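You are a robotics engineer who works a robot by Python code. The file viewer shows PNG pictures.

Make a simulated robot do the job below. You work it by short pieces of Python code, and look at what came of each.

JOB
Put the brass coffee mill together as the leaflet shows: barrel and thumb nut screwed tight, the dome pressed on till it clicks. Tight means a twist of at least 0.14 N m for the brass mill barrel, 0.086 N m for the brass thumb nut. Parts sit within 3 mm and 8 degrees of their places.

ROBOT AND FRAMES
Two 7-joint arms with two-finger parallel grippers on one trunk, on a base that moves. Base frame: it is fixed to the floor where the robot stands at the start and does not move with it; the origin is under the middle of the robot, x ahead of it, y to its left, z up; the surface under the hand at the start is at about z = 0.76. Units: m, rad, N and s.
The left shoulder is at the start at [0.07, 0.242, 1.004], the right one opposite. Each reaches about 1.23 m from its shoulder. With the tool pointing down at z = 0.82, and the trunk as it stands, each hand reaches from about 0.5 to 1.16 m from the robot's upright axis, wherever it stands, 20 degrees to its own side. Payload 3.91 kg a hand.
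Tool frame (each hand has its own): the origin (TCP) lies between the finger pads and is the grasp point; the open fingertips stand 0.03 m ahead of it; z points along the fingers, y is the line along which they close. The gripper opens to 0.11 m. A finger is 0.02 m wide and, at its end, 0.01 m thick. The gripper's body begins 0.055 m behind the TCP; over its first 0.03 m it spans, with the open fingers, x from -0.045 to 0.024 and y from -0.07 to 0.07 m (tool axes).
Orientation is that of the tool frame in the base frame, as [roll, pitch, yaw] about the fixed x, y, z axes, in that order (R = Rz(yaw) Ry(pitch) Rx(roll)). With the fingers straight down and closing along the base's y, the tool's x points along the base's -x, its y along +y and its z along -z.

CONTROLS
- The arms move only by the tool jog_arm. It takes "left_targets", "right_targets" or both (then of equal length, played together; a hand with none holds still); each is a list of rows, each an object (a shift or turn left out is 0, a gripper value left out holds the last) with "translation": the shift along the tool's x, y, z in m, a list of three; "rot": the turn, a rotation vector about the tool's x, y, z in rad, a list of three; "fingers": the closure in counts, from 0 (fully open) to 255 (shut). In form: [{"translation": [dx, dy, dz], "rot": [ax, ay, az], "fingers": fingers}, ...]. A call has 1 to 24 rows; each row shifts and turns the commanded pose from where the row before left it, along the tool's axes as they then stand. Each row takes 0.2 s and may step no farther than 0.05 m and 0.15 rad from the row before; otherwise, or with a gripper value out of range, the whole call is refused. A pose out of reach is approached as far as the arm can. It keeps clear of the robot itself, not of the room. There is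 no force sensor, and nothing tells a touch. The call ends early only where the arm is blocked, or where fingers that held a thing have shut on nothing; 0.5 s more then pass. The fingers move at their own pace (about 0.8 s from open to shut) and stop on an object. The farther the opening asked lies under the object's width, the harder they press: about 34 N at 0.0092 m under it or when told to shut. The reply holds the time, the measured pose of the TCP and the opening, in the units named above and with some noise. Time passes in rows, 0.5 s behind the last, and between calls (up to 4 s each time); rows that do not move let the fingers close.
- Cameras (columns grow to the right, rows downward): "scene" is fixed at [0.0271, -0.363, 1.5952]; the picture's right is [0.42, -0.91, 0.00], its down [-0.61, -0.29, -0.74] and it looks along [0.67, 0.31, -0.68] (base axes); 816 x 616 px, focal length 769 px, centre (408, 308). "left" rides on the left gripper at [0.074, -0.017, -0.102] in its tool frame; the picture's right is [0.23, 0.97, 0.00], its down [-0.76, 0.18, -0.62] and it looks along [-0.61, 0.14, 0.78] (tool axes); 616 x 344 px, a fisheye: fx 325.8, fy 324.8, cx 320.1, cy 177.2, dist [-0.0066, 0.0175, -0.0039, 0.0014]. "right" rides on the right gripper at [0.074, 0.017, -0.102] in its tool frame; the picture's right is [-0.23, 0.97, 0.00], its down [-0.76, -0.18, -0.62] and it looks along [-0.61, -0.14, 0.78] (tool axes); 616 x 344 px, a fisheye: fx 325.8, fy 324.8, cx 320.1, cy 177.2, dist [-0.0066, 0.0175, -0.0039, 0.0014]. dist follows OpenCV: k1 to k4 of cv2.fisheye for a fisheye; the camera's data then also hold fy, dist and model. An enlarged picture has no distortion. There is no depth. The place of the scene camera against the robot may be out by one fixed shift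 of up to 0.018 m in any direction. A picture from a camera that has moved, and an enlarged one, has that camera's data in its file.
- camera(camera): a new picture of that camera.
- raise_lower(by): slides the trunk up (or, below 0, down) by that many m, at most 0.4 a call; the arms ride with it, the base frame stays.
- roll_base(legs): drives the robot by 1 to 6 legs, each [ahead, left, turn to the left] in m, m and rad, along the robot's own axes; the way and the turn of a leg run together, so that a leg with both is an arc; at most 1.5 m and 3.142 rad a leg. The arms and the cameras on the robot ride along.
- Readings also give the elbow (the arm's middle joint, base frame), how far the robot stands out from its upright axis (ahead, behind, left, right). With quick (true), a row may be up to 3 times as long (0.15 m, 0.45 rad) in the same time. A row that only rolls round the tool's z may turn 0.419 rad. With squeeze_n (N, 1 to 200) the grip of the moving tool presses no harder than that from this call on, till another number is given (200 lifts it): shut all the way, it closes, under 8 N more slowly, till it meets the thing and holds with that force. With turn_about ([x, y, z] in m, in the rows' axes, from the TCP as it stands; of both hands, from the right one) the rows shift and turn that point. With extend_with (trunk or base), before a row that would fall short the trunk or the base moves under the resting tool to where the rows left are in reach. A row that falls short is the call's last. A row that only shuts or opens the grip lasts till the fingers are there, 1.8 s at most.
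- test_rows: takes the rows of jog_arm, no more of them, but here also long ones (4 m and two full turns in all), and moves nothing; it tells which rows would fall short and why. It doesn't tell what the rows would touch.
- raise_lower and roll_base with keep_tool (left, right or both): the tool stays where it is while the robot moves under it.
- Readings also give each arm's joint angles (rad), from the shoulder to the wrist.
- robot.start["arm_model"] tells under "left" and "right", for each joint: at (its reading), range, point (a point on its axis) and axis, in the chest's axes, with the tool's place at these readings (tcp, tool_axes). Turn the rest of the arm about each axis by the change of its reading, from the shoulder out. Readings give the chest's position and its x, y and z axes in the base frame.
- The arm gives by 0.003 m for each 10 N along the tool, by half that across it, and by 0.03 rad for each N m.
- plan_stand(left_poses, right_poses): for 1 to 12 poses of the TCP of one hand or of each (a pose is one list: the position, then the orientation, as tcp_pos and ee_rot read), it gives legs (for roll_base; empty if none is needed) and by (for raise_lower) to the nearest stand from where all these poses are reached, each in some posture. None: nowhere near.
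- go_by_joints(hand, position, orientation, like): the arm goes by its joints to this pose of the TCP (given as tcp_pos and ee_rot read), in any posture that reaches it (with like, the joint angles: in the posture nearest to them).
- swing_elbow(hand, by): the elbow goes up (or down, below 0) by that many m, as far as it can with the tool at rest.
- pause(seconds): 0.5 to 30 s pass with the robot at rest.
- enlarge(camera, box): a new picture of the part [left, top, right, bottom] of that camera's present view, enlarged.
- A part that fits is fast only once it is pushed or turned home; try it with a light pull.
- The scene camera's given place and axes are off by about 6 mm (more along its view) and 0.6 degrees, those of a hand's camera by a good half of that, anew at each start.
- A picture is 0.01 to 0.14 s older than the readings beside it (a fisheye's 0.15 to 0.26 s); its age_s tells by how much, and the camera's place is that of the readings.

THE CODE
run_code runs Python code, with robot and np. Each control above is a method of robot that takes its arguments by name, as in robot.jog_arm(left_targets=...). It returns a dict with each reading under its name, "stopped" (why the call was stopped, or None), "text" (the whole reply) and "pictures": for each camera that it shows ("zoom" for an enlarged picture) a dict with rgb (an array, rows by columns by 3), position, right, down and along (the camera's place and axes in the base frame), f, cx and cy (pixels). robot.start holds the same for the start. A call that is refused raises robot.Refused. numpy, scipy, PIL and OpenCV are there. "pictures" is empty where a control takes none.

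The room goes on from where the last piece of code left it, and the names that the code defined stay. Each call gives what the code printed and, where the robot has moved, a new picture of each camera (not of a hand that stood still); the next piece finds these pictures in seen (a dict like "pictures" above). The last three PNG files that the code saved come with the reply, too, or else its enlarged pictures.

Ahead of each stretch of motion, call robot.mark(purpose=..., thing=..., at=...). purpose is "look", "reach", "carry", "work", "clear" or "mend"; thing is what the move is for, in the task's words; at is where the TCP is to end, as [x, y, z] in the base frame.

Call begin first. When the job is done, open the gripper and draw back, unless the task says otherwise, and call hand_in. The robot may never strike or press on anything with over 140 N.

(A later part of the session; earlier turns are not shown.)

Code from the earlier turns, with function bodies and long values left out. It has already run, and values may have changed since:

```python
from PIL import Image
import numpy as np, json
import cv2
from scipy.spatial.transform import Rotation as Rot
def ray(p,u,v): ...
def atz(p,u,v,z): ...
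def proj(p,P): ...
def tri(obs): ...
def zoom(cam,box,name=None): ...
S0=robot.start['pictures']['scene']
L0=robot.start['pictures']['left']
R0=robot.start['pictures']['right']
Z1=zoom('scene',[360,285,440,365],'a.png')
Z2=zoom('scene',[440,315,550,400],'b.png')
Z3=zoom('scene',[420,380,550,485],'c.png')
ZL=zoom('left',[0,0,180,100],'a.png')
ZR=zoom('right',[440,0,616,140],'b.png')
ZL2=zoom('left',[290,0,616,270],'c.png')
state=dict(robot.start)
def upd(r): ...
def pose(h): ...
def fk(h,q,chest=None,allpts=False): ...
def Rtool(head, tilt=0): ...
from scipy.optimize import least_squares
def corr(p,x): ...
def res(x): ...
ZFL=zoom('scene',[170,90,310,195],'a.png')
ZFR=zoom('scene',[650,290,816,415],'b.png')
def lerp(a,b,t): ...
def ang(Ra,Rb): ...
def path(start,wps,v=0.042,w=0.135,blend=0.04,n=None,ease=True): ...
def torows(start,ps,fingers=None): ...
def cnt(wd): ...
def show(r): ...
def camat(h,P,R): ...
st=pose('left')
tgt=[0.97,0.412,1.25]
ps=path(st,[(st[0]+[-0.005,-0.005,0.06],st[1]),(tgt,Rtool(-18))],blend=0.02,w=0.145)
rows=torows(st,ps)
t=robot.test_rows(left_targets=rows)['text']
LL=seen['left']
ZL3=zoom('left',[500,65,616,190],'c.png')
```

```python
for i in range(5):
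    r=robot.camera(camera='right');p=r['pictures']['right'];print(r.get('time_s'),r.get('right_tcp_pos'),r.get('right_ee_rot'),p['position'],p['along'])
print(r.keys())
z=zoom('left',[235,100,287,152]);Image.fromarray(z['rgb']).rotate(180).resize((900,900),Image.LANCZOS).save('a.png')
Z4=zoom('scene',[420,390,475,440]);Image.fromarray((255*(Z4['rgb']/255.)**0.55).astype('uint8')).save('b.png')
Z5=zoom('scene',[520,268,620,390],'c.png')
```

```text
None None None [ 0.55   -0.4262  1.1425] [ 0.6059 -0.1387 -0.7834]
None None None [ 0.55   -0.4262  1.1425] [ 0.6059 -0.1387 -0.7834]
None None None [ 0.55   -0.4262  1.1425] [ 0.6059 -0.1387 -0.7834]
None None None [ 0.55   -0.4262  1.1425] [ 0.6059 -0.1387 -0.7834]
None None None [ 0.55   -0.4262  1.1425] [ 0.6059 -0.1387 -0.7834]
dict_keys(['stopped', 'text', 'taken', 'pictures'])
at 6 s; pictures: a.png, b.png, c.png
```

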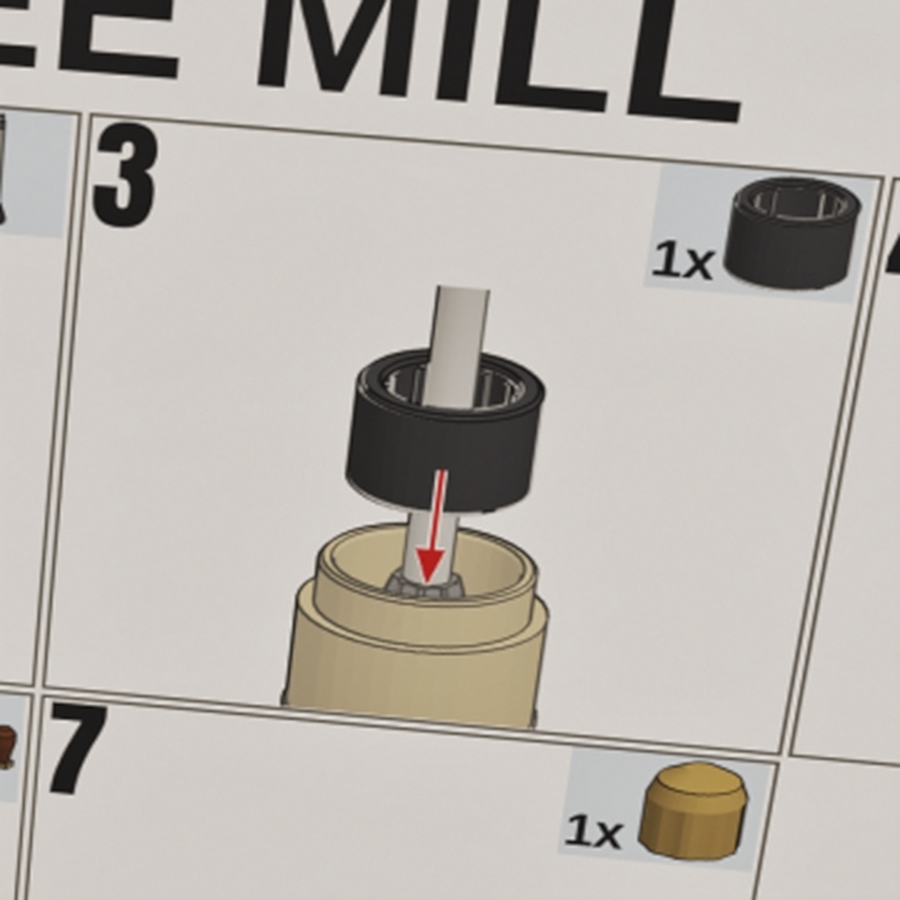

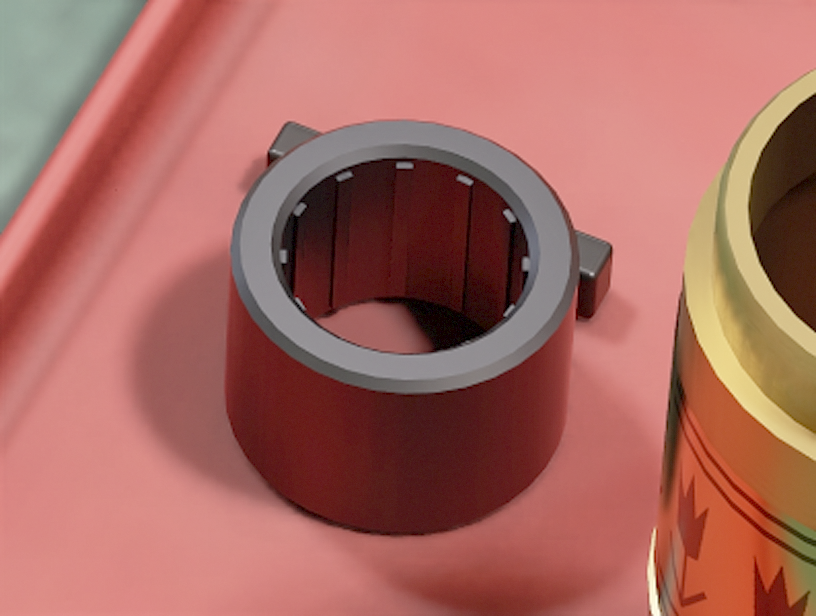

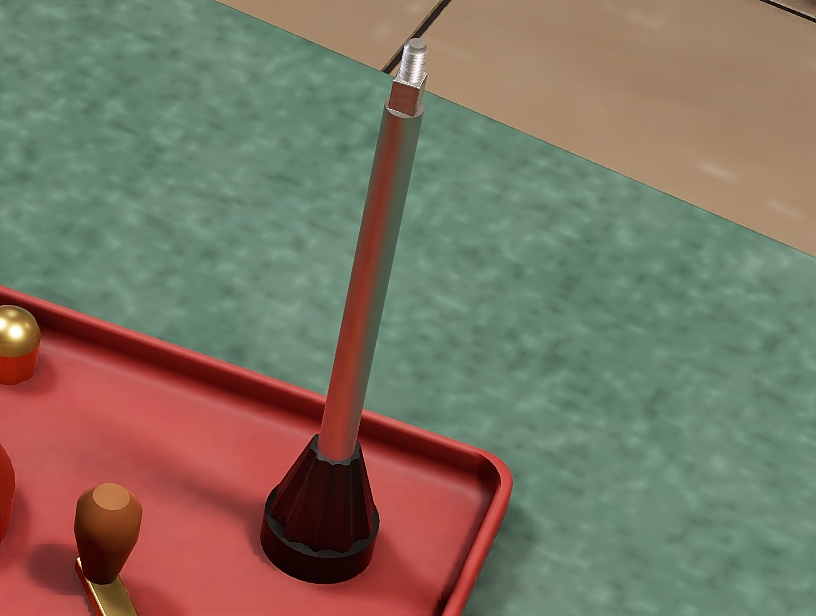

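```python
RL0=Rot.from_euler('xyz',robot.start['left_ee_rot']).as_matrix();RR0=Rot.from_euler('xyz',robot.start['right_ee_rot']).as_matrix()
def tag(p,cam,R=None,P=None,t=None):
    p['cam']=cam
    if cam=='scene': p['Rt']=np.eye(3);p['t']='s'
    else:
        p['Rt']=pose(cam)[1] if R is None else R;p['Pt']=pose(cam)[0] if P is None else np.array(P);p['t']=(cam,state['time_s'] if t is None else t)
    return p
for p in(S0,Z1,Z2,Z3,Z4,Z5,ZFL,ZFR): tag(p,'scene')
for p in(L0,ZL,ZL2): tag(p,'left',RL0,robot.start['left_tcp_pos'],0)
for p in(R0,ZR): tag(p,'right',RR0,robot.start['right_tcp_pos'],0)
for p in(LL,ZL3): tag(p,'left')
def zoom(cam,box,name=None,g=1):
    r=robot.enlarge(camera=cam,box=[int(round(b)) for b in box]);p=tag(r['pictures']['zoom'],cam)
    if name: Image.fromarray((255*(p['rgb']/255.)**g).astype('uint8')).save(name)
    return p
CAL={'scene':np.zeros(6),'left':np.zeros(6),'right':np.zeros(6)}
def cc(p,cal=None,e=None):
    x=(cal or CAL)[p['cam']]
    if e is not None: x=x+e
    return corr(p,np.r_[p['Rt']@x[:3],p['Rt']@x[3:]])
def zat(cam,P,half,name=None,g=1):
    q=cc(S0) if cam=='scene' else cc(tag(camat(cam,*pose(cam)),cam))
    u,v=proj(q,P)[0];W,H=(816,616) if cam=='scene' else (616,344)
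    hv=half*616/816 if cam=='scene' else half
    u=min(max(u,half),W-half);v=min(max(v,hv),H-hv)
    return zoom(cam,[u-half,v-hv,u+half,v+hv],name,g)
OBS=[('dome',Z2,258.5,269.5),('dome',ZL,260,234.5),('dome',ZR,314,389),('dome',ZL3,285.5,283),
('knob',Z2,525,371.5),('knob',ZL,133,195),('knob',ZR,218,404),('knob',ZL3,370,286),
('hub',Z3,670,243),('hub',ZR,124.5,310.5),('hub',ZL3,366,337.5),
('barrel',Z3,450,164),('barrel',ZR,382,114),('barrel',ZL3,373.5,502.5),
('cup',Z1,369.5,152),('cup',ZL,440,288),('cup',ZL3,142,333),
('ring',Z3,185.5,177),('ring',ZL3,216,406),
('A',S0,227,300),('A',ZL2,109,179),('B',S0,307,241),('B',ZL2,27,348),('C',S0,65,207),('C',ZL2,422,345)]
# known points (fingertip corners) seen by a camera
KN=[(np.array(robot.start['left_tcp_pos'])+RL0@[0.0095,0.0565,0.0295],ZFL,196,379,0.0012),(np.array(robot.start['left_tcp_pos'])+RL0@[-0.0095,0.0565,0.0295],ZFL,246,342,0.0012),
(np.array(robot.start['left_tcp_pos'])+RL0@[0.0095,-0.0565,0.0295],ZFL,606,500,0.0012),
(np.array(robot.start['right_tcp_pos'])+RR0@[0.0095,0.0565,0.0295],ZFR,104,368,0.0012),(np.array(robot.start['right_tcp_pos'])+RR0@[0.0095,-0.0565,0.0295],ZFR,673,552,0.0012)]
def rerr(q,u,v,X):
    o,d=ray(q,u,v);a=np.cross(d,q['down']);a/=np.linalg.norm(a);b=np.cross(d,a);return np.array([a@(X-o),b@(X-o)]),np.linalg.norm(X-o)
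PT={}
def ba(verbose=True):
    names=sorted({o[0] for o in OBS});names=[n for n in names if len({o[1]['t'] for o in OBS if o[0]==n})>1]
    ob=[o for o in OBS if o[0] in names]
    ts=sorted({o[1]['t'] for o in ob if o[1]['cam']!='scene'})
    X0=[tri([(cc(o[1]),o[2],o[3]) for o in ob if o[0]==n])[0] for n in names]
    pre=[]
    for n,p,u,v in ob:
        o,d=ray(p,u,v);dist=np.linalg.norm(X0[names.index(n)]-o);pre.append((names.index(n),None,p,o,d,np.hypot(1.2*dist/p['f'],0.0001)))
    for X,p,u,v,sg in KN:
        o,d=ray(p,u,v);pre.append((None,X,p,o,d,sg))
    cams=['scene','left','right'];nx=18+3*len(names)
    O=np.array([a[3] for a in pre]);Dd=np.array([a[4] for a in pre]);RT=np.array([a[2]['Rt'] for a in pre]);SG=np.array([a[5] for a in pre])
    CI=np.array([cams.index(a[2]['cam']) for a in pre]);TI=np.array([ts.index(a[2]['t']) if a[0] is not None and a[2]['t'] in ts else len(ts) for a in pre])
    Aa=np.cross(Dd,[a[2]['down'] for a in pre]);Aa/=np.linalg.norm(Aa,axis=1)[:,None];Bb=np.cross(Dd,Aa)
    def res(x):
        c=x[:18].reshape(3,6);X=x[18:nx].reshape(-1,3);e=x[nx:].reshape(-1,6)
        k=c[CI]+np.vstack([e,np.zeros(6)])[TI]
        dp=np.einsum('nij,nj->ni',RT,k[:,:3]);Rr=Rot.from_rotvec(np.einsum('nij,nj->ni',RT,k[:,3:]))
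        V=np.array([X[a[0]] if a[0] is not None else a[1] for a in pre])-O-dp
        rr=np.stack([(Rr.apply(Aa)*V).sum(1),(Rr.apply(Bb)*V).sum(1)],1)/SG[:,None]
        return np.r_[rr.ravel(),(c/np.array([[.012]*3+[.01]*3,[.003]*3+[.006]*3,[.003]*3+[.006]*3])).ravel(),(e/np.array([.0003]*3+[.001]*3)).ravel()]
    s=least_squares(res,np.r_[np.concatenate([CAL[c] for c in cams]),np.ravel(X0),np.zeros(6*len(ts))],x_scale=1e-3)
    sd=np.sqrt(np.diag(np.linalg.inv(s.jac.T@s.jac)))
    for i,c in enumerate(cams):
        CAL[c]=s.x[6*i:6*i+6]
        if verbose: print(c,(CAL[c]*1000).round(1),'+-',(sd[6*i:6*i+6]*1000).round(1))
    rr=s.fun[:2*len(pre)].reshape(-1,2)
    for i,n in enumerate(names):
        PT[n]=s.x[18+3*i:21+3*i]
        if verbose: print(n,PT[n],'+-',(sd[18+3*i:21+3*i]*1000).round(1),[round(float(np.linalg.norm(rr[j])),1) for j,a in enumerate(pre) if a[0]==i])
    print('known',[round(float(np.linalg.norm(rr[j])),1) for j,a in enumerate(pre) if a[0] is None],'cost',s.cost)
ba()
```

```text
scene [ -4.9 -10.9  -8.4  -9.2   8.4  12.8] +- [3.2 3.9 4.2 3.1 4.9 3.4]
left [-6.   0.   1.1 -6.  -6.   0.3] +- [1.9 1.9 2.  2.3 4.3 2.9]
right [-0.3  0.3  1.6 -0.3  0.4 -1.9] +- [2.  2.1 2.3 4.7 4.8 4.7]
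A [0.6978 0.2654 0.7657] +- [1.4 1.8 3.7] [0.3, 0.1]
B [0.8839 0.2309 0.7641] +- [3.5 1.9 5.1] [0.5, 0.3]
C [0.7774 0.6794 0.7633] +- [3.8 8.5 6.5] [1.3, 0.9]
barrel [ 0.59   -0.2132  0.876 ] +- [1.5 0.9 1.9] [0.1, 0.5, 0.6]
cup [ 0.7305 -0.0142  0.8433] +- [1.3 0.8 1.5] [0.3, 1.3, 0.4]
dome [ 0.735  -0.1366  0.7985] +- [1.6 0.7 1.8] [0.1, 0.5, 0.1, 0.2]
hub [ 0.6705 -0.2438  0.7759] +- [1.7 0.8 2.2] [0.1, 0.1, 0.3]
knob [ 0.7297 -0.1932  0.8018] +- [1.7 0.7 1.9] [0.2, 0.7, 0.5, 0.4]
ring [ 0.6279 -0.1419  0.7915] +- [1.6 0.9 2. ] [0.1, 0.5]
known [0.5, 0.0, 0.9, 0.9, 0.7] cost 10.579734075317992
at 6 s; pictures: none, as the robot has not moved
```

```python
def rad(p,u,v,C):  # radius of a pixel lying in the level plane through C
    return np.linalg.norm((atz(cc(p),u,v,C[2])-C)[:2])
def sil(p,u,v,C):  # silhouette pixel of a vertical axis body: (signed radius, height)
    o,d=ray(cc(p),u,v);t=np.dot(C[:2]-o[:2],d[:2])/np.dot(d[:2],d[:2]);X=o+t*d;n=np.array([d[1],-d[0]])/np.hypot(d[0],d[1]);return np.array([np.dot(X[:2]-C[:2],n),X[2]])
def oncyl(p,u,v,C,r,far=False):
    o,d=ray(cc(p),u,v);a=d[:2]@d[:2];f=o[:2]-C[:2];b=f@d[:2];c=f@f-r*r;t=(-b+(1 if far else -1)*np.sqrt(b*b-a*c))/a;return round(float((o+t*d)[2]),4)
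c=PT['cup'];print('cup neck ro',rad(Z1,247,152,c),rad(Z1,492,152,c),'ri',rad(Z1,261,152,c),rad(Z1,477,152,c),'body',sil(Z1,229,205,c),sil(Z1,510,205,c))
print(' shoulder',oncyl(Z1,370,296,c,.0245),'neck foot',oncyl(Z1,370,283,c,.0212),'bead',oncyl(Z1,371,402,c,.025),'bottom',oncyl(Z1,373,554,c,.0245),'inner ledge',oncyl(Z1,370,126,c,.0187,True),'chamfer',oncyl(Z1,370,157,c,.0187,True),oncyl(Z1,370,166,c,.0165,True),'pocket',oncyl(Z1,370,215,c,.0165,True))
c=PT['barrel'];print('barrel neck ro',rad(Z3,335,160,c),rad(Z3,563,170,c),'ri',rad(Z3,350,160,c),rad(Z3,551,168,c),'body',sil(Z3,318,190,c),sil(Z3,574,205,c))
print(' shoulder',oncyl(Z3,445,296,c,.0245),'neck foot',oncyl(Z3,445,284,c,.022),'bottom',oncyl(Z3,410,581,c,.0245),'inner',oncyl(Z3,450,126,c,.0195,True))
c=PT['ring'];print('ring',sil(Z4,231,255,c),sil(Z4,579,262,c),'ri',rad(Z4,287,257,c),rad(Z4,522,263,c),'bottom',oncyl(Z4,395,534,c,.018))
c=PT['dome'];print('dome hole',rad(Z2,230,269,c),rad(Z2,287,270,c),'skirt',sil(Z2,115,350,c),sil(Z2,387,355,c),'skirt top',oncyl(Z2,247,444,c,.025),'bot',oncyl(Z2,245,483,c,.025),'mid',sil(Z2,160,290,c),sil(Z2,352,298,c))
zt=0.767
Cs=atz(cc(Z5),318,541,zt);print('shaft',Cs,sil(Z5,261,538,Cs),sil(Z5,376,545,Cs),'disc top',oncyl(Z5,318,565,Cs,.015),'cone top',sil(Z5,314,445,Cs),sil(Z5,363,452,Cs),'shoulder',sil(Z5,385,104,Cs),sil(Z5,423,110,Cs),'sq top',sil(Z5,410,78,Cs),'top',sil(Z5,416,44,Cs))
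Cn=atz(cc(Z2),375,179,zt);print('nut',Cn,sil(Z2,329,172,Cn),sil(Z2,422,178,Cn),oncyl(Z2,375,172,Cn,.0088),sil(Z2,378,105,Cn))
c=PT['hub'];print('hub',rad(Z3,630,240,c),rad(Z3,711,246,c),'bot',oncyl(Z3,665,302,c,.009),[atz(cc(Z3),*uv,c[2])-c for uv in[(648,233),(680,226),(692,253),(659,260)]])
```

```text
cup neck ro 0.022457019192934278 0.022545084933468854 ri 0.019886200679975864 0.019789163097152434 body [-0.026   0.8311] [0.026  0.8304]
 shoulder 0.8304 neck foot 0.8305 bead 0.8033 bottom 0.7616 inner ledge 0.8325 chamfer 0.8246 0.8243 pocket 0.8116
barrel neck ro 0.023166046358474197 0.022735497502671464 ri 0.02013817201603383 0.02033870412862074 body [-0.0259  0.8634] [0.0257 0.87  ]
 shoulder 0.8646 neck foot 0.8652 bottom 0.7656 inner 0.8647
ring [-0.0183  0.7891] [0.0189 0.792 ] ri 0.012466337801357188 0.012879460762778926 bottom 0.7653
dome hole 0.005558013696169335 0.005509404034692596 skirt [-0.0267  0.7726] [0.0265 0.7789] skirt top 0.7757 bot 0.7643 mid [-0.0188  0.7905] [0.0185 0.7936]
shaft [ 0.7706 -0.2436  0.767 ] [-0.0157  0.7637] [0.0159 0.7706] disc top 0.7735 cone top [-0.0061  0.8048] [0.0072 0.8059] shoulder [-0.0049  0.9312] [0.0046 0.9316] sq top [-0.0001  0.9412] top [-0.0003  0.9524]
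nut [ 0.7977 -0.1389  0.767 ] [-0.0095  0.7676] [0.0095 0.769 ] 0.7779 [-0.0011  0.7883]
hub 0.009006997042973478 0.009246135198015884 bot 0.7659 [array([0.0006, 0.0054, 0.    ]), array([ 0.0057, -0.0004,  0.    ]), array([-0.0005, -0.0054,  0.    ]), array([-0.0057,  0.0006,  0.    ])]
at 6 s; pictures: none, as the robot has not moved
```

```python
def plan(h,wps,fingers=None,**k):
    st=pose(h);ps=path(st,wps,**k)
    if fingers: fingers={(i if i>=0 else len(ps)+i):f for i,f in fingers.items()}
    return torows(st,ps,fingers)
def run(left=None,right=None,test=True,**k):
    a={}
    if left and right:
        n=max(len(left),len(right));left=left+[{'translation':[0,0,0]}]*(n-len(left));right=right+[{'translation':[0,0,0]}]*(n-len(right))
    if left:a['left_targets']=left
    if right:a['right_targets']=right
    if test:
        t=robot.test_rows(**a)['text']
        if 'every row' not in t: print('NOT RUN',t);raise RuntimeError('rows')
    r=upd(robot.jog_arm(**a,**k));show(r)
    for l in r['text'].split('\n'):
        if not any(l.startswith(s) for s in('time_s','left_','right_','trunk','robot x','stands','chest')): print(l)
    return r
pre=np.array([Cs[0],Cs[1],1.005])
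Lr=plan('left',[([0.70,0.12,1.18],Rtool(-38,40)),([0.63,0.075,0.93],Rtool(-45,60))],blend=0.12)
Rr=plan('right',[(pre,Rtool(-120))],n=12)
print(len(Lr),len(Rr))
robot.mark(purpose='reach',thing='burr shaft',at=pre.tolist())
r=run(Lr,Rr)
```

```text
17 12
stopped: None t 10.1
left [0.6345, 0.0752, 0.9268] [-3.134, -1.045, -0.789] 0.1098 q [1.826, 0.991, -1.791, 2.412, -2.365, 0.719, 1.073] elb [0.3866, 0.6782, 1.0769]
right [0.7692, -0.2439, 1.007] [-3.136, 0.002, -2.096] 0.11 q [-0.757, 2.452, 0.829, 1.77, 2.129, -1.328, -0.265] elb [0.3859, -0.5645, 1.3044]
chest [0.0084, 0.0005, 1.0028]
left joints allow a turn about the tool's z of: [4.712, -3.142]
right joints allow a turn about the tool's z of: [3.316, -2.793]
at 10 s; pictures: scene, right, left
```

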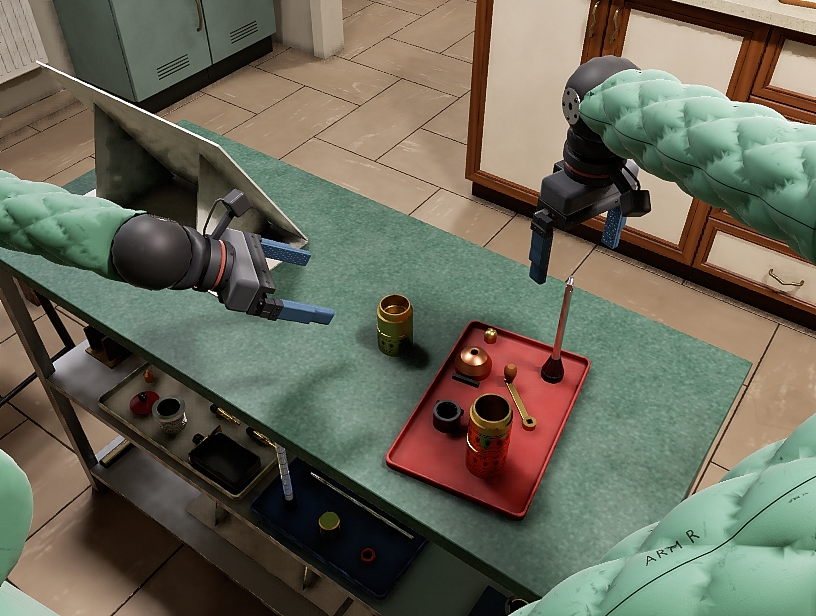

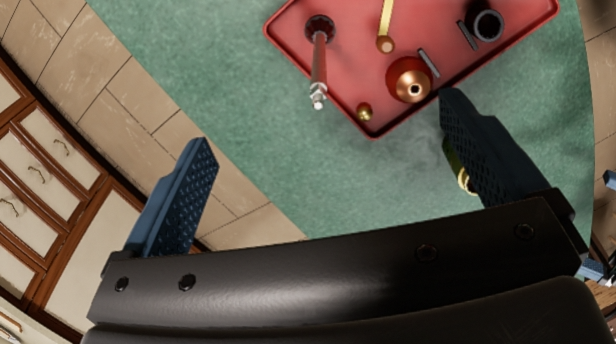

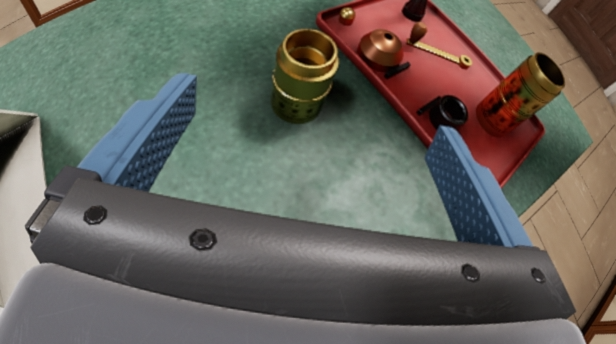

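```python
R1a=zoom('right',[270,5,400,135],'a.png');R1b=zoom('right',[370,0,520,125],'b.png');L1a=zoom('left',[265,0,410,130],'c.png')
```

```text
at 10 s; pictures: a.png, b.png, c.png
```

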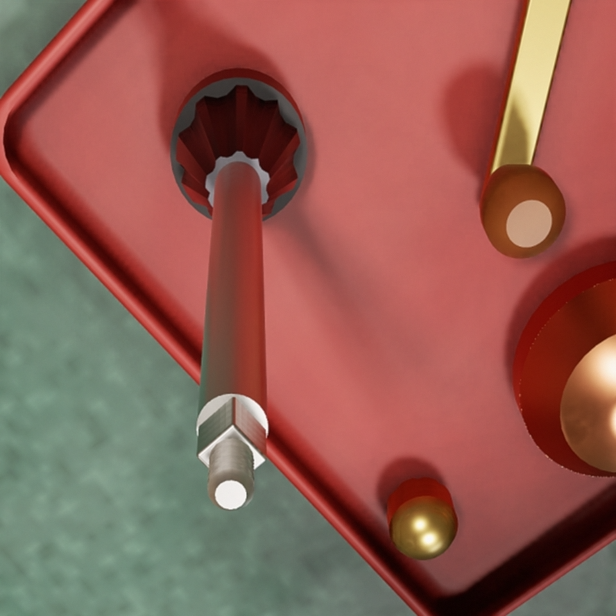

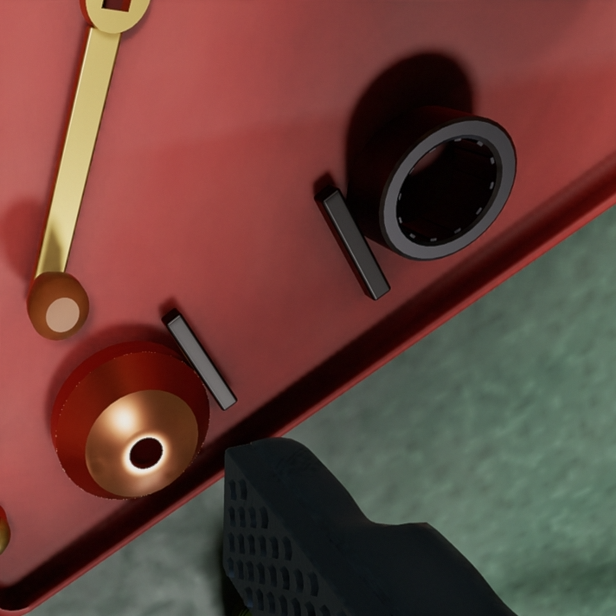

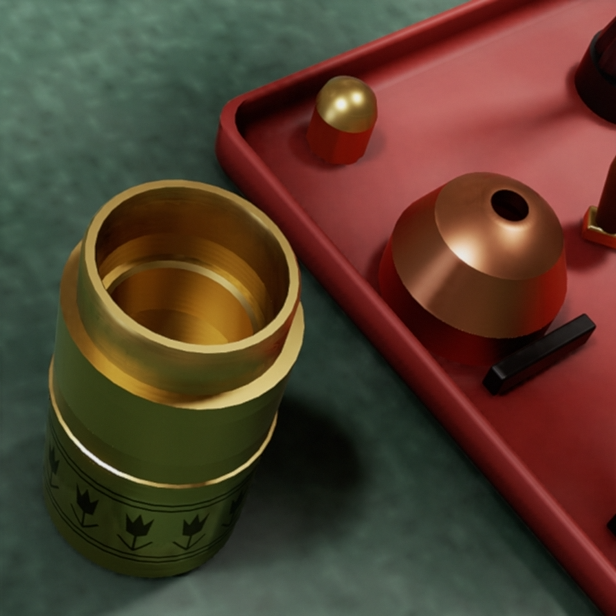

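```python
L1b=zoom('left',[405,10,575,145],'a.png');S1a=zoom('scene',[255,232,355,332],'b.png');S1b=zoom('scene',[520,205,640,300],'c.png')
```

```text
at 10 s; pictures: a.png, b.png, c.png
```

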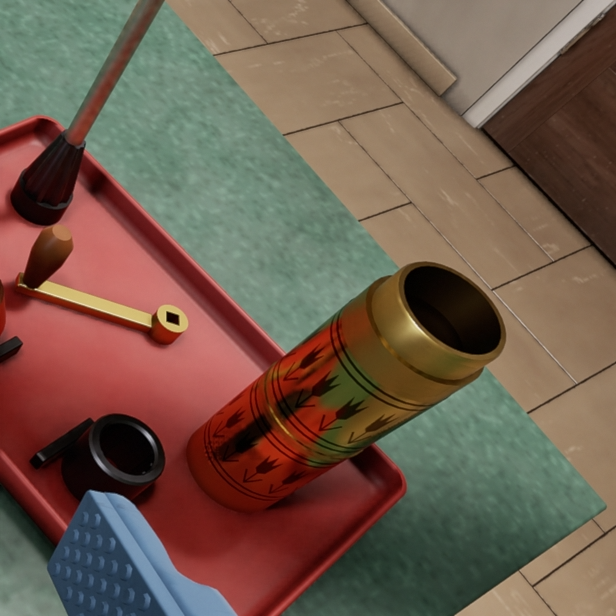

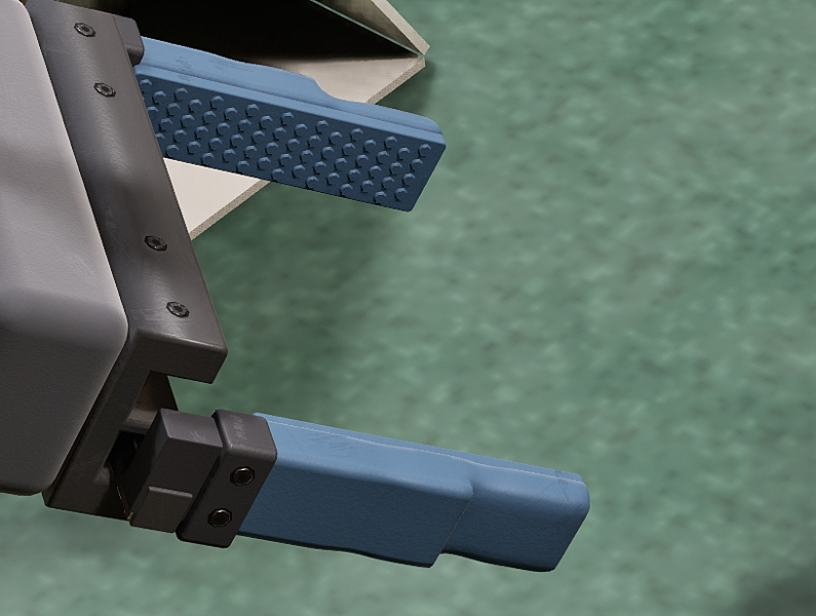

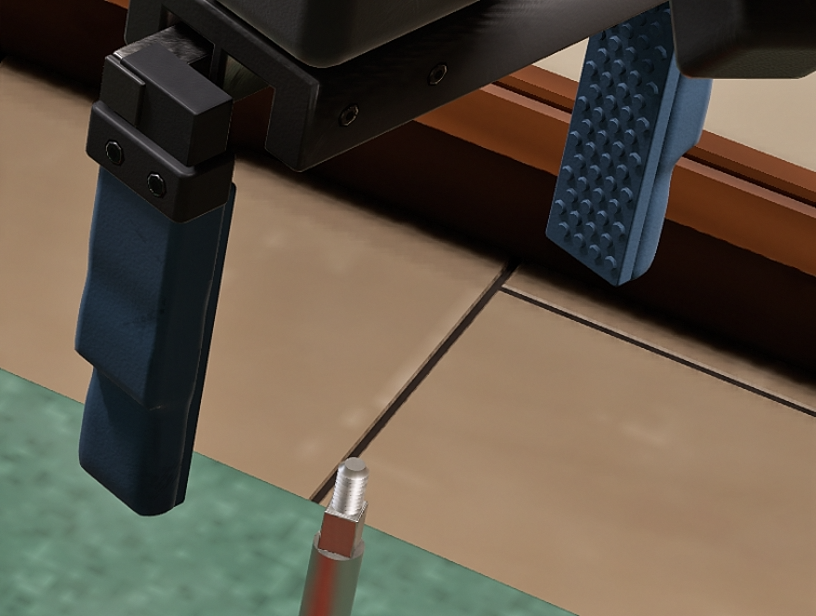

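```python
from scipy.ndimage import map_coordinates,gaussian_filter
def circ(p,uv,z,r,band=0.0008,arc=(0,360),draw=None,fixr=False,it=3,sign=0):
    q=cc(p);C=atz(q,*uv,z) if len(uv)==2 else np.array([uv[0],uv[1],z])
    im=[gaussian_filter(np.sqrt(p['rgb'][...,k].astype(float)+8),0.8) for k in range(3)]
    a0=np.arctan2(*(q['position']-C)[1::-1])
    th=a0+np.radians(np.concatenate([np.linspace(a,b,60) for a,b in np.reshape(arc,(-1,2))]));E=np.stack([np.cos(th),np.sin(th),0*th],1)
    for k in range(it):
        ds=np.linspace(-band,band,41)*(1 if k==0 else .6);P=[]
        for e in E:
            X=C+np.outer(r+ds,e);w=proj(q,X)
            if w.min()<1 or w[:,0].max()>im[0].shape[1]-2 or w[:,1].max()>614: continue
            gs=np.array([np.gradient(map_coordinates(i_,[w[:,1]-.5,w[:,0]-.5],order=1)) for i_ in im])
            g=np.linalg.norm(gs,axis=0) if sign==0 else sign*gs.sum(0);g=gaussian_filter(g,1.5)
            P.append(X[np.argmax(g)])
        P=np.array(P)
        s=least_squares(lambda x:(np.linalg.norm(P[:,:2]-x[:2],axis=1)-(r if fixr else x[2]))*1e3,[C[0],C[1],r],loss='cauchy',f_scale=0.1,x_scale=1e-3)
        C=np.array([s.x[0],s.x[1],z]);r=r if fixr else s.x[2]
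    w=proj(q,C)[0];print(' circ',C,'r %.4f'%r,'px',w.round(1),'med %.2f mm'%np.median(abs(s.fun)))
    if draw: overlay(p,[(C,r)],draw)
    return C,r,w
def overlay(p,cs,name,pts=(),g=1):
    q=cc(p);im=cv2.resize((255*(p['rgb']/255.)**g).astype('uint8'),None,fx=1.5,fy=1.5,interpolation=cv2.INTER_CUBIC);th=np.linspace(0,2*np.pi,48)
    for C,r in cs:
        for w in proj(q,np.array(C)+r*np.stack([np.cos(th),np.sin(th),0*th],1)): cv2.circle(im,tuple(int(x) for x in w*1.5),1,(0,255,255),-1)
    for X in pts: cv2.circle(im,tuple(int(x) for x in proj(q,X)[0]*1.5),2,(0,255,0),-1)
    Image.fromarray(im).save(name)
OBS=[o for o in OBS if o[0] not in('cup','barrel')]
for p,uv in[(Z1,(369.5,152)),(ZL,(440,288)),(ZL3,(142,333)),(L1a,(192,265))]: OBS.append(('cup',p,*circ(p,uv,PT['cup'][2],0.0198,band=0.0013,sign=1)[2]))
for p,uv in[(Z3,(450,164)),(ZR,(382,114)),(ZL3,(373.5,502.5)),(L1b,(452,310))]: OBS.append(('barrel',p,*circ(p,uv,PT['barrel'][2],0.0202,band=0.0015,sign=1)[2]))
OBS+=[('knob',R1a,529,223.5),('knob',R1b,62.5,314.5),('dome',R1b,146,452.5),('ring',R1b,449,188),('dome',L1a,510,205.5),('knob',L1b,61,232),('hub',L1b,173,318.5),('ring',L1b,127,448.5),('tip',R1a,231,495),('tip',S1b,353.5,464.5)]
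P_,R_=pose('left');KN+=[(P_+R_@[0.0097,-0.056,0.0297],S1a,445,143,0.0007),(P_+R_@[-0.0097,-0.056,0.0297],S1a,410,211,0.0007)]
P_,R_=pose('right');KN+=[(P_+R_@[0.0097,-0.056,0.0297],S1b,616,286,0.0007),(P_+R_@[-0.0097,-0.056,0.0297],S1b,546,235,0.0007),(P_+R_@[0.0097,0.056,0.0297],S1b,185,501,0.0007)]
ba()
FR1=zoom('right',[170,120,240,190]);FR2=zoom('right',[415,75,485,145]);FL1=zoom('left',[155,60,225,130]);FL2=zoom('left',[405,110,475,180])
Image.fromarray((255*(np.hstack([FR1['rgb'],FR2['rgb']])/255.)**.6).astype('uint8')).save('a.png');Image.fromarray(np.hstack([FL1['rgb'],FL2['rgb']])).save('b.png')
for h,ff in(('right',(FR1,FR2)),('left',(FL1,FL2))):
    P_,R_=pose(h)
    for f,sy in zip(ff,(-1,1)): print(h,proj(cc(f),[P_+R_@[sx*0.0097,sy*0.056,0.0297] for sx in(1,-1)]).round().tolist())
```

```text
circ [ 0.7308 -0.0141  0.8433] r 0.0198 px [369.3 150.6] med 0.04 mm
 circ [ 0.7294 -0.0154  0.8433] r 0.0199 px [436.2 287.7] med 0.55 mm
 circ [ 0.7308 -0.0135  0.8433] r 0.0196 px [141.6 333.5] med 0.13 mm
 circ [ 0.7331 -0.0116  0.8433] r 0.0199 px [193.7 264.1] med 0.04 mm
 circ [ 0.5902 -0.2133  0.876 ] r 0.0203 px [450.3 163.2] med 0.04 mm
 circ [ 0.5917 -0.2129  0.876 ] r 0.0201 px [379.5 120.4] med 0.05 mm
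 circ [ 0.5902 -0.213   0.876 ] r 0.0201 px [373.2 503.6] med 0.17 mm
 circ [ 0.5925 -0.2108  0.876 ] r 0.0202 px [452.7 309.3] med 0.10 mm
scene [ -3.5 -12.7  -8.   -7.8  10.4  12.6] +- [2.2 3.  2.6 2.3 2.8 2.5]
left [-6.6  3.5  2.  -2.6 -5.5 -0.6] +- [1.3 1.  1.2 1.7 3.2 1.8]
right [-0.6 -1.6  1.4  0.9 -1.7 -3.7] +- [1.1 1.5 1.5 4.  3.4 3.2]
A [0.6986 0.2672 0.7637] +- [1.5 1.7 3.7] [0.9, 0.6]
B [0.8866 0.2332 0.7599] +- [3.6 1.8 4.9] [0.0, 0.0]
C [0.7763 0.6767 0.7645] +- [3.9 8.2 6.5] [0.9, 0.8]
barrel [ 0.5914 -0.2138  0.8744] +- [0.8 0.5 0.9] [0.4, 0.7, 0.2, 0.6]
cup [ 0.7318 -0.0143  0.8419] +- [0.7 0.4 0.8] [0.3, 1.3, 0.5, 0.4]
dome [ 0.7357 -0.1371  0.797 ] +- [0.7 0.4 0.9] [0.1, 0.7, 0.1, 0.3, 0.4, 0.5]
hub [ 0.6712 -0.2444  0.7741] +- [0.8 0.5 1.1] [0.2, 0.5, 0.5, 0.4]
knob [ 0.7307 -0.1937  0.7999] +- [0.8 0.4 0.9] [0.3, 0.8, 0.6, 0.5, 0.1, 0.3, 0.7]
ring [ 0.6284 -0.1425  0.79  ] +- [0.7 0.4 0.9] [0.7, 0.5, 1.0, 0.6]
tip [ 0.7723 -0.244   0.9504] +- [1.5 0.5 1.3] [0.1, 0.1]
known [1.0, 1.0, 0.5, 1.8, 0.8, 1.3, 1.1, 0.9, 0.5, 1.5] cost 20.102971445614415
right [[323.0, 172.0], [446.0, 403.0]]
right [[212.0, 168.0], [206.0, 446.0]]
left [[380.0, 153.0], [386.0, 445.0]]
left [[275.0, 148.0], [145.0, 393.0]]
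at 10 s; pictures: a.png, b.png
```

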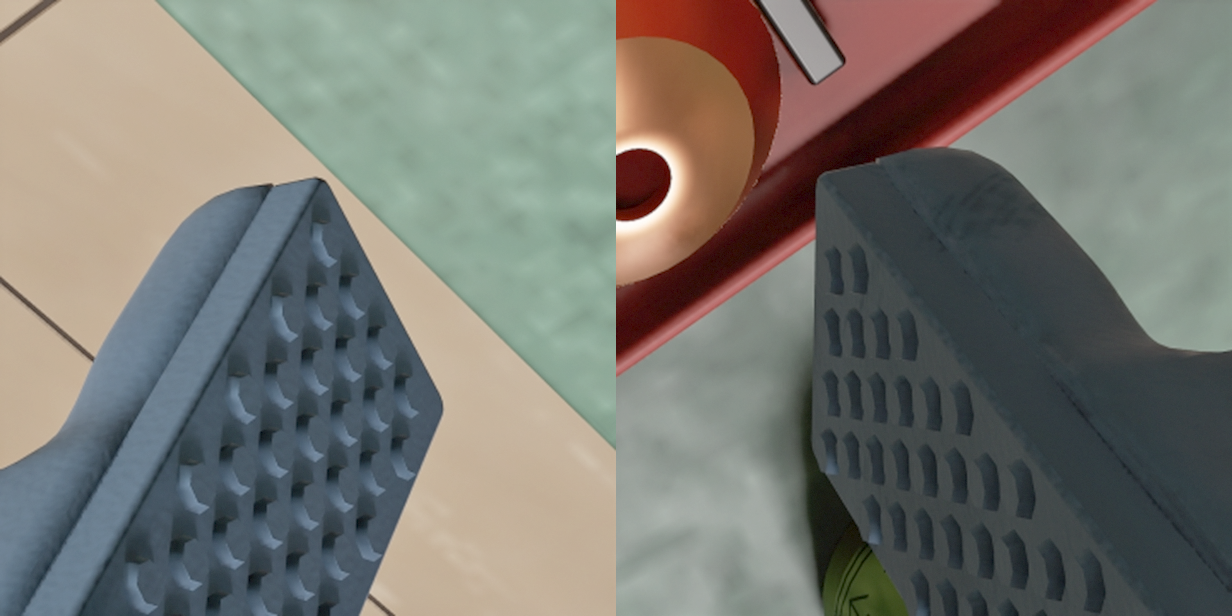

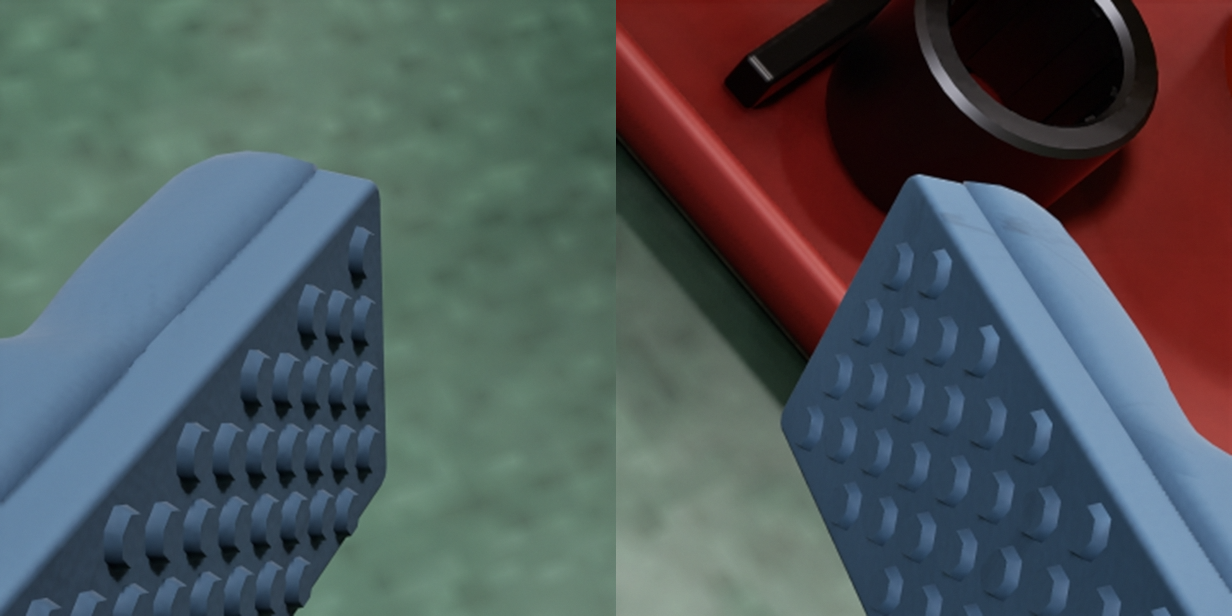

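```python
for h,ff,uvs in(('right',(FR1,FR2),[[(321,176),(444,407)],[(202,174),(196,450)]]),('left',(FL1,FL2),[[(378,183),(386,476)],[(297,173),(163,422)]])):
    P_,R_=pose(h)
    for f,sy,uv in zip(ff,(-1,1),uvs):
        for sx,w in zip((1,-1),uv): KN.append((P_+R_@[sx*0.0097,sy*0.0558,0.0297],f,*w,0.0003))
ba()
c=PT['tip'];print(sil(R1a,198,428,c),sil(R1a,268,430,c))
for z in(0.939,0.940,0.941): print([atz(cc(R1a),*uv,z)-c for uv in[(196,455),(234,428),(267,459)]])
circ(R1a,(239,148),0.772,0.0158,arc=(30,130,230,330),draw='a.png',band=.001)
print(atz(cc(Z5),318,541,0.765))
c=PT['cup'];print('ledge',oncyl(L1a,175,253,c,.0195,True),'pocket edge',oncyl(L1a,172,266,c,.0168,True),'floor',oncyl(L1a,166,308,c,.0168,True),oncyl(Z1,370,215,c,.0168,True),'table',oncyl(Z1,373,554,c,.026))
print('tray',oncyl(Z3,410,581,PT['barrel'],.026),oncyl(Z2,245,483,PT['dome'],.0266),oncyl(Z3,665,302,PT['hub'],.009),oncyl(Z5,314,583,PT['tip'],.0158))
```

```text
scene [ -2.7 -12.2  -7.4  -7.9  11.5  12.1] +- [2.1 2.8 2.5 2.2 2.7 2.4]
left [-5.9  2.4  5.  -4.5 -8.5 -1.4] +- [0.4 0.3 0.4 1.2 1.8 1.3]
right [-0.4 -0.6  1.8  3.6 -3.1 -2.1] +- [0.5 0.5 0.4 2.2 2.7 2.2]
A [0.6986 0.2661 0.7643] +- [1.5 1.6 3.7] [0.5, 0.3]
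B [0.8855 0.2323 0.7606] +- [3.6 1.8 4.9] [0.0, 0.0]
C [0.7762 0.6755 0.7639] +- [3.8 8.2 6.5] [0.5, 0.4]
barrel [ 0.5923 -0.2135  0.8734] +- [0.5 0.5 0.6] [0.5, 0.3, 0.2, 1.1]
cup [ 0.7321 -0.0142  0.8416] +- [0.4 0.3 0.5] [0.3, 2.0, 0.3, 0.8]
dome [ 0.7363 -0.1368  0.7962] +- [0.5 0.4 0.6] [0.1, 0.9, 0.4, 0.3, 0.5, 0.7]
hub [ 0.6719 -0.2442  0.7732] +- [0.6 0.4 0.8] [0.2, 0.7, 0.5, 0.3]
knob [ 0.7312 -0.1935  0.7991] +- [0.5 0.4 0.7] [0.1, 0.9, 0.9, 0.6, 0.3, 0.4, 0.6]
ring [ 0.629  -0.1422  0.7893] +- [0.5 0.4 0.7] [0.5, 0.4, 1.1, 0.7]
tip [ 0.772  -0.244   0.9505] +- [0.6 0.4 0.8] [0.0, 0.0]
known [1.2, 1.2, 0.7, 1.7, 0.7, 1.2, 0.9, 0.9, 0.5, 1.5, 0.1, 0.2, 0.2, 0.4, 1.0, 0.9, 0.7, 0.6] cost 27.723990036208228
[0.0047 0.9298] [-0.0052  0.9298]
[array([ 0.003 , -0.0036, -0.0115]), array([-0.0035, -0.0029, -0.0115]), array([-0.0037,  0.0034, -0.0115])]
[array([ 0.0027, -0.0039, -0.0105]), array([-0.0038, -0.0032, -0.0105]), array([-0.004 ,  0.003 , -0.0105])]
[array([ 0.0023, -0.0042, -0.0095]), array([-0.0041, -0.0036, -0.0095]), array([-0.0043,  0.0027, -0.0095])]
 circ [ 0.7727 -0.2437  0.772 ] r 0.0161 px [238.7 154. ] med 0.03 mm
[ 0.7713 -0.2441  0.765 ]
ledge 0.8248 pocket edge 0.8238 floor 0.8106 0.809 table 0.7607
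tray 0.7638 0.7636 0.7631 0.764
at 10 s; pictures: a.png
```

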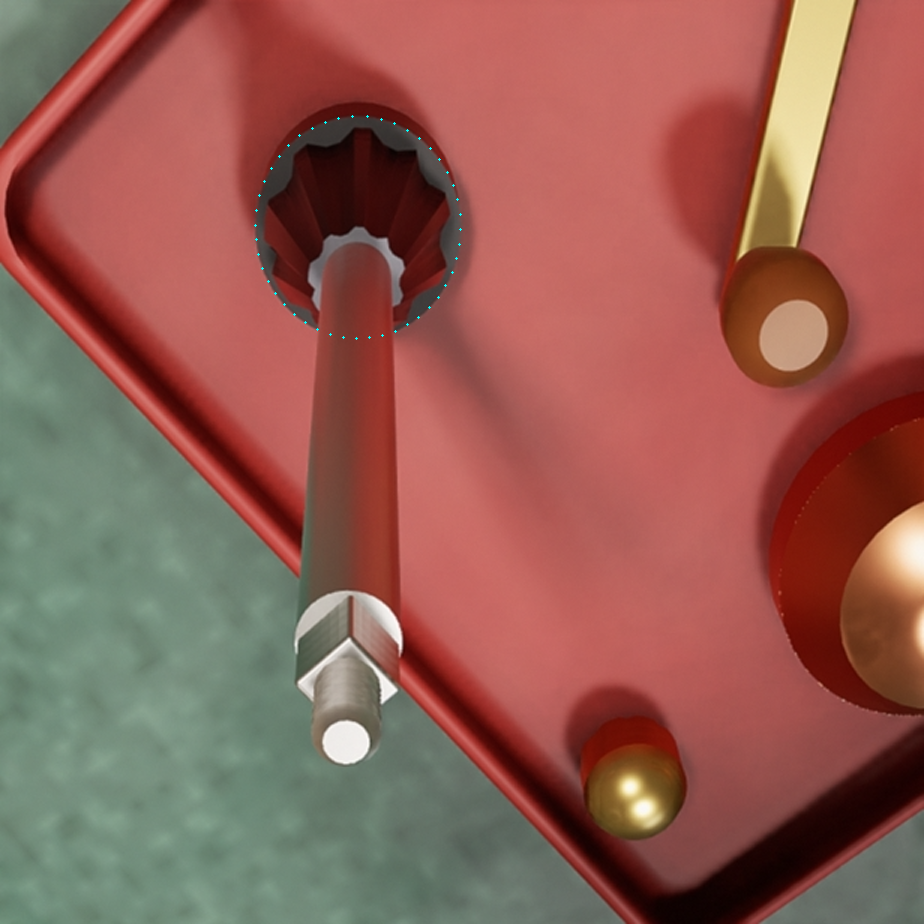

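```python
g=np.array([0.7721,-0.244,0.915])
robot.mark(purpose='reach',thing='burr shaft',at=g.tolist())
Rr=plan('right',[(g,Rtool(-120))],fingers={0:cnt(0.035)},n=5)+[{'fingers':255}]
r=run(right=Rr)
R2a=zoom('right',[240,20,420,200],'a.png');S2=zoom('scene',[520,268,620,390],'b.png')
```

```text
stopped: None t 12.0
left [0.6345, 0.0755, 0.9267] [-3.133, -1.045, -0.79] 0.1098 q [1.826, 0.991, -1.791, 2.414, -2.365, 0.719, 1.073] elb [0.3866, 0.6782, 1.0769]
right [0.7713, -0.2434, 0.9164] [3.14, 0.0, -2.095] 0.0093 q [-0.845, 2.456, 0.78, 1.81, 2.059, -1.208, -0.234] elb [0.4127, -0.5637, 1.2713]
chest [0.0086, 0.0007, 1.0028]
right joints allow a turn about the tool's z of: [3.316, -2.793]
at 12 s; pictures: scene, right, a.png, b.png
```

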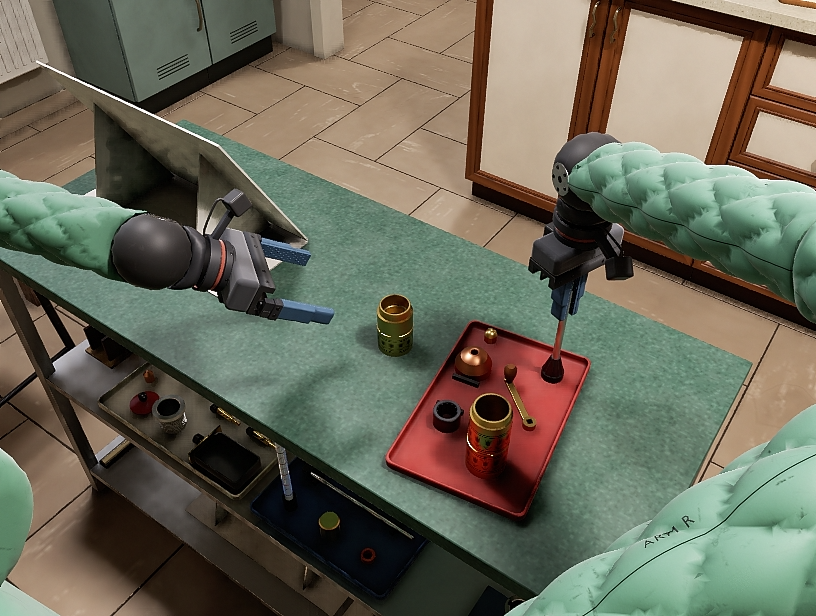

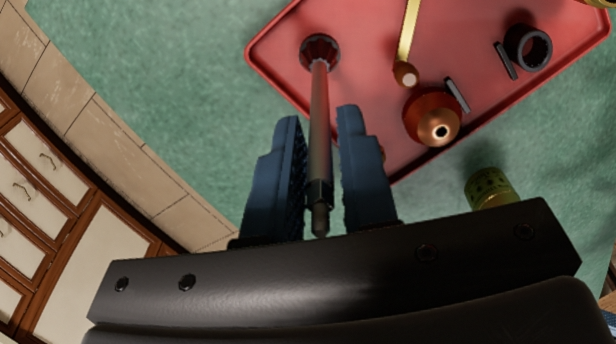

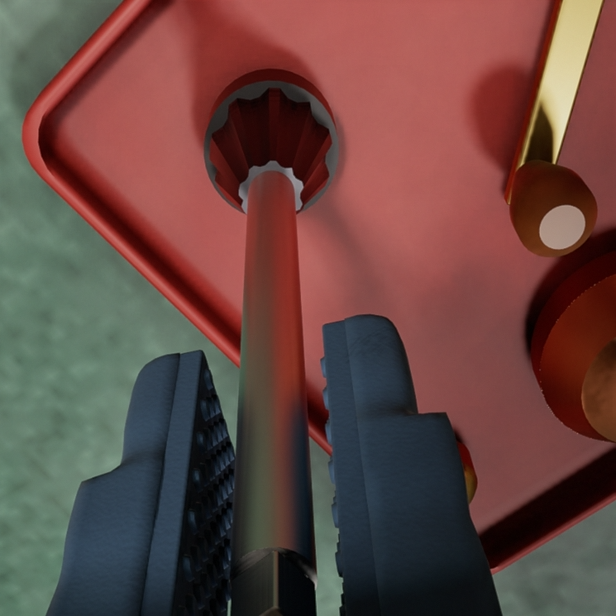

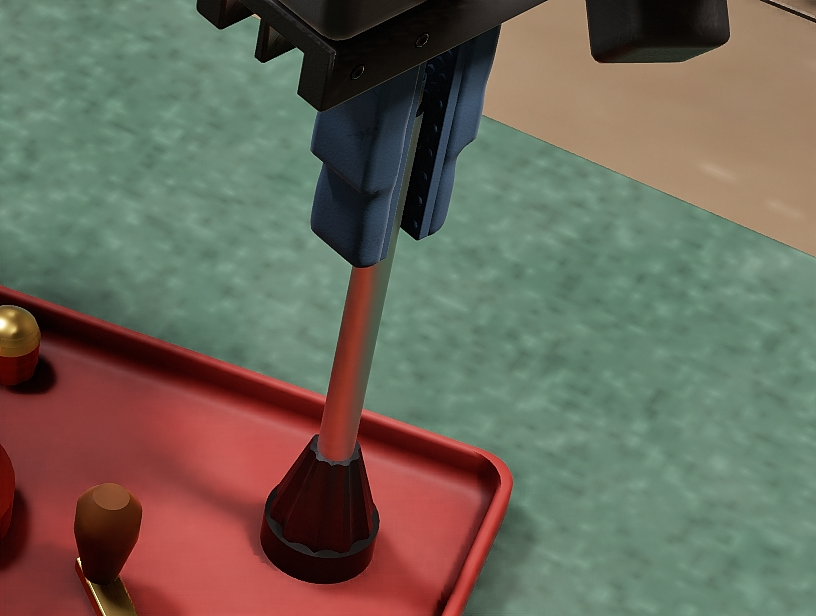

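```python
OBS+=[('knob',R2a,562,227)]
P_,R_=pose('right');off=R_.T@(np.array([0.7721,-0.244,0.7638])-P_);print(off)
Rg=Rtool(-70);cup=PT['cup'].copy()
t=np.array([cup[0],cup[1],0.85])-Rg@off
robot.mark(purpose='carry',thing='burr shaft',at=(t-[0,0,0.052]).tolist())
ZERO={'translation':[0,0,0]}
Rr=plan('right',[(P_+[0,0,0.115],R_),(t+[0,0,0.029],Rg),(t,Rg)],blend=[0.06,0.02],w=0.145)+[ZERO]
r=run(right=Rr)
R3=zat('right',cup,55,'a.png');S3=zat('scene',cup+[0,0,0.01],60,'b.png');L3=zat('left',cup,55,'c.png')
```

```text
[ 0.0001 -0.0012  0.1526]
NOT RUN right hand would fall short: row 8, 9 (row 8: joint 1, 2 at its end (1 is at the shoulder); short by 0.018 m and 0.07 rad; another posture of the arm reaches the last pose; with extend_with the robot looks for a place from which the rows are in reach)
Traceback (most recent call last):
  File "code20", line 9, in <module>
    r=run(right=Rr)
  File "code14", line 14, in run
    if 'every row' not in t: print('NOT RUN',t);raise RuntimeError('rows')
                                                ^^^^^^^^^^^^^^^^^^^^^^^^^^
RuntimeError: rows
at 12 s; pictures: scene
```

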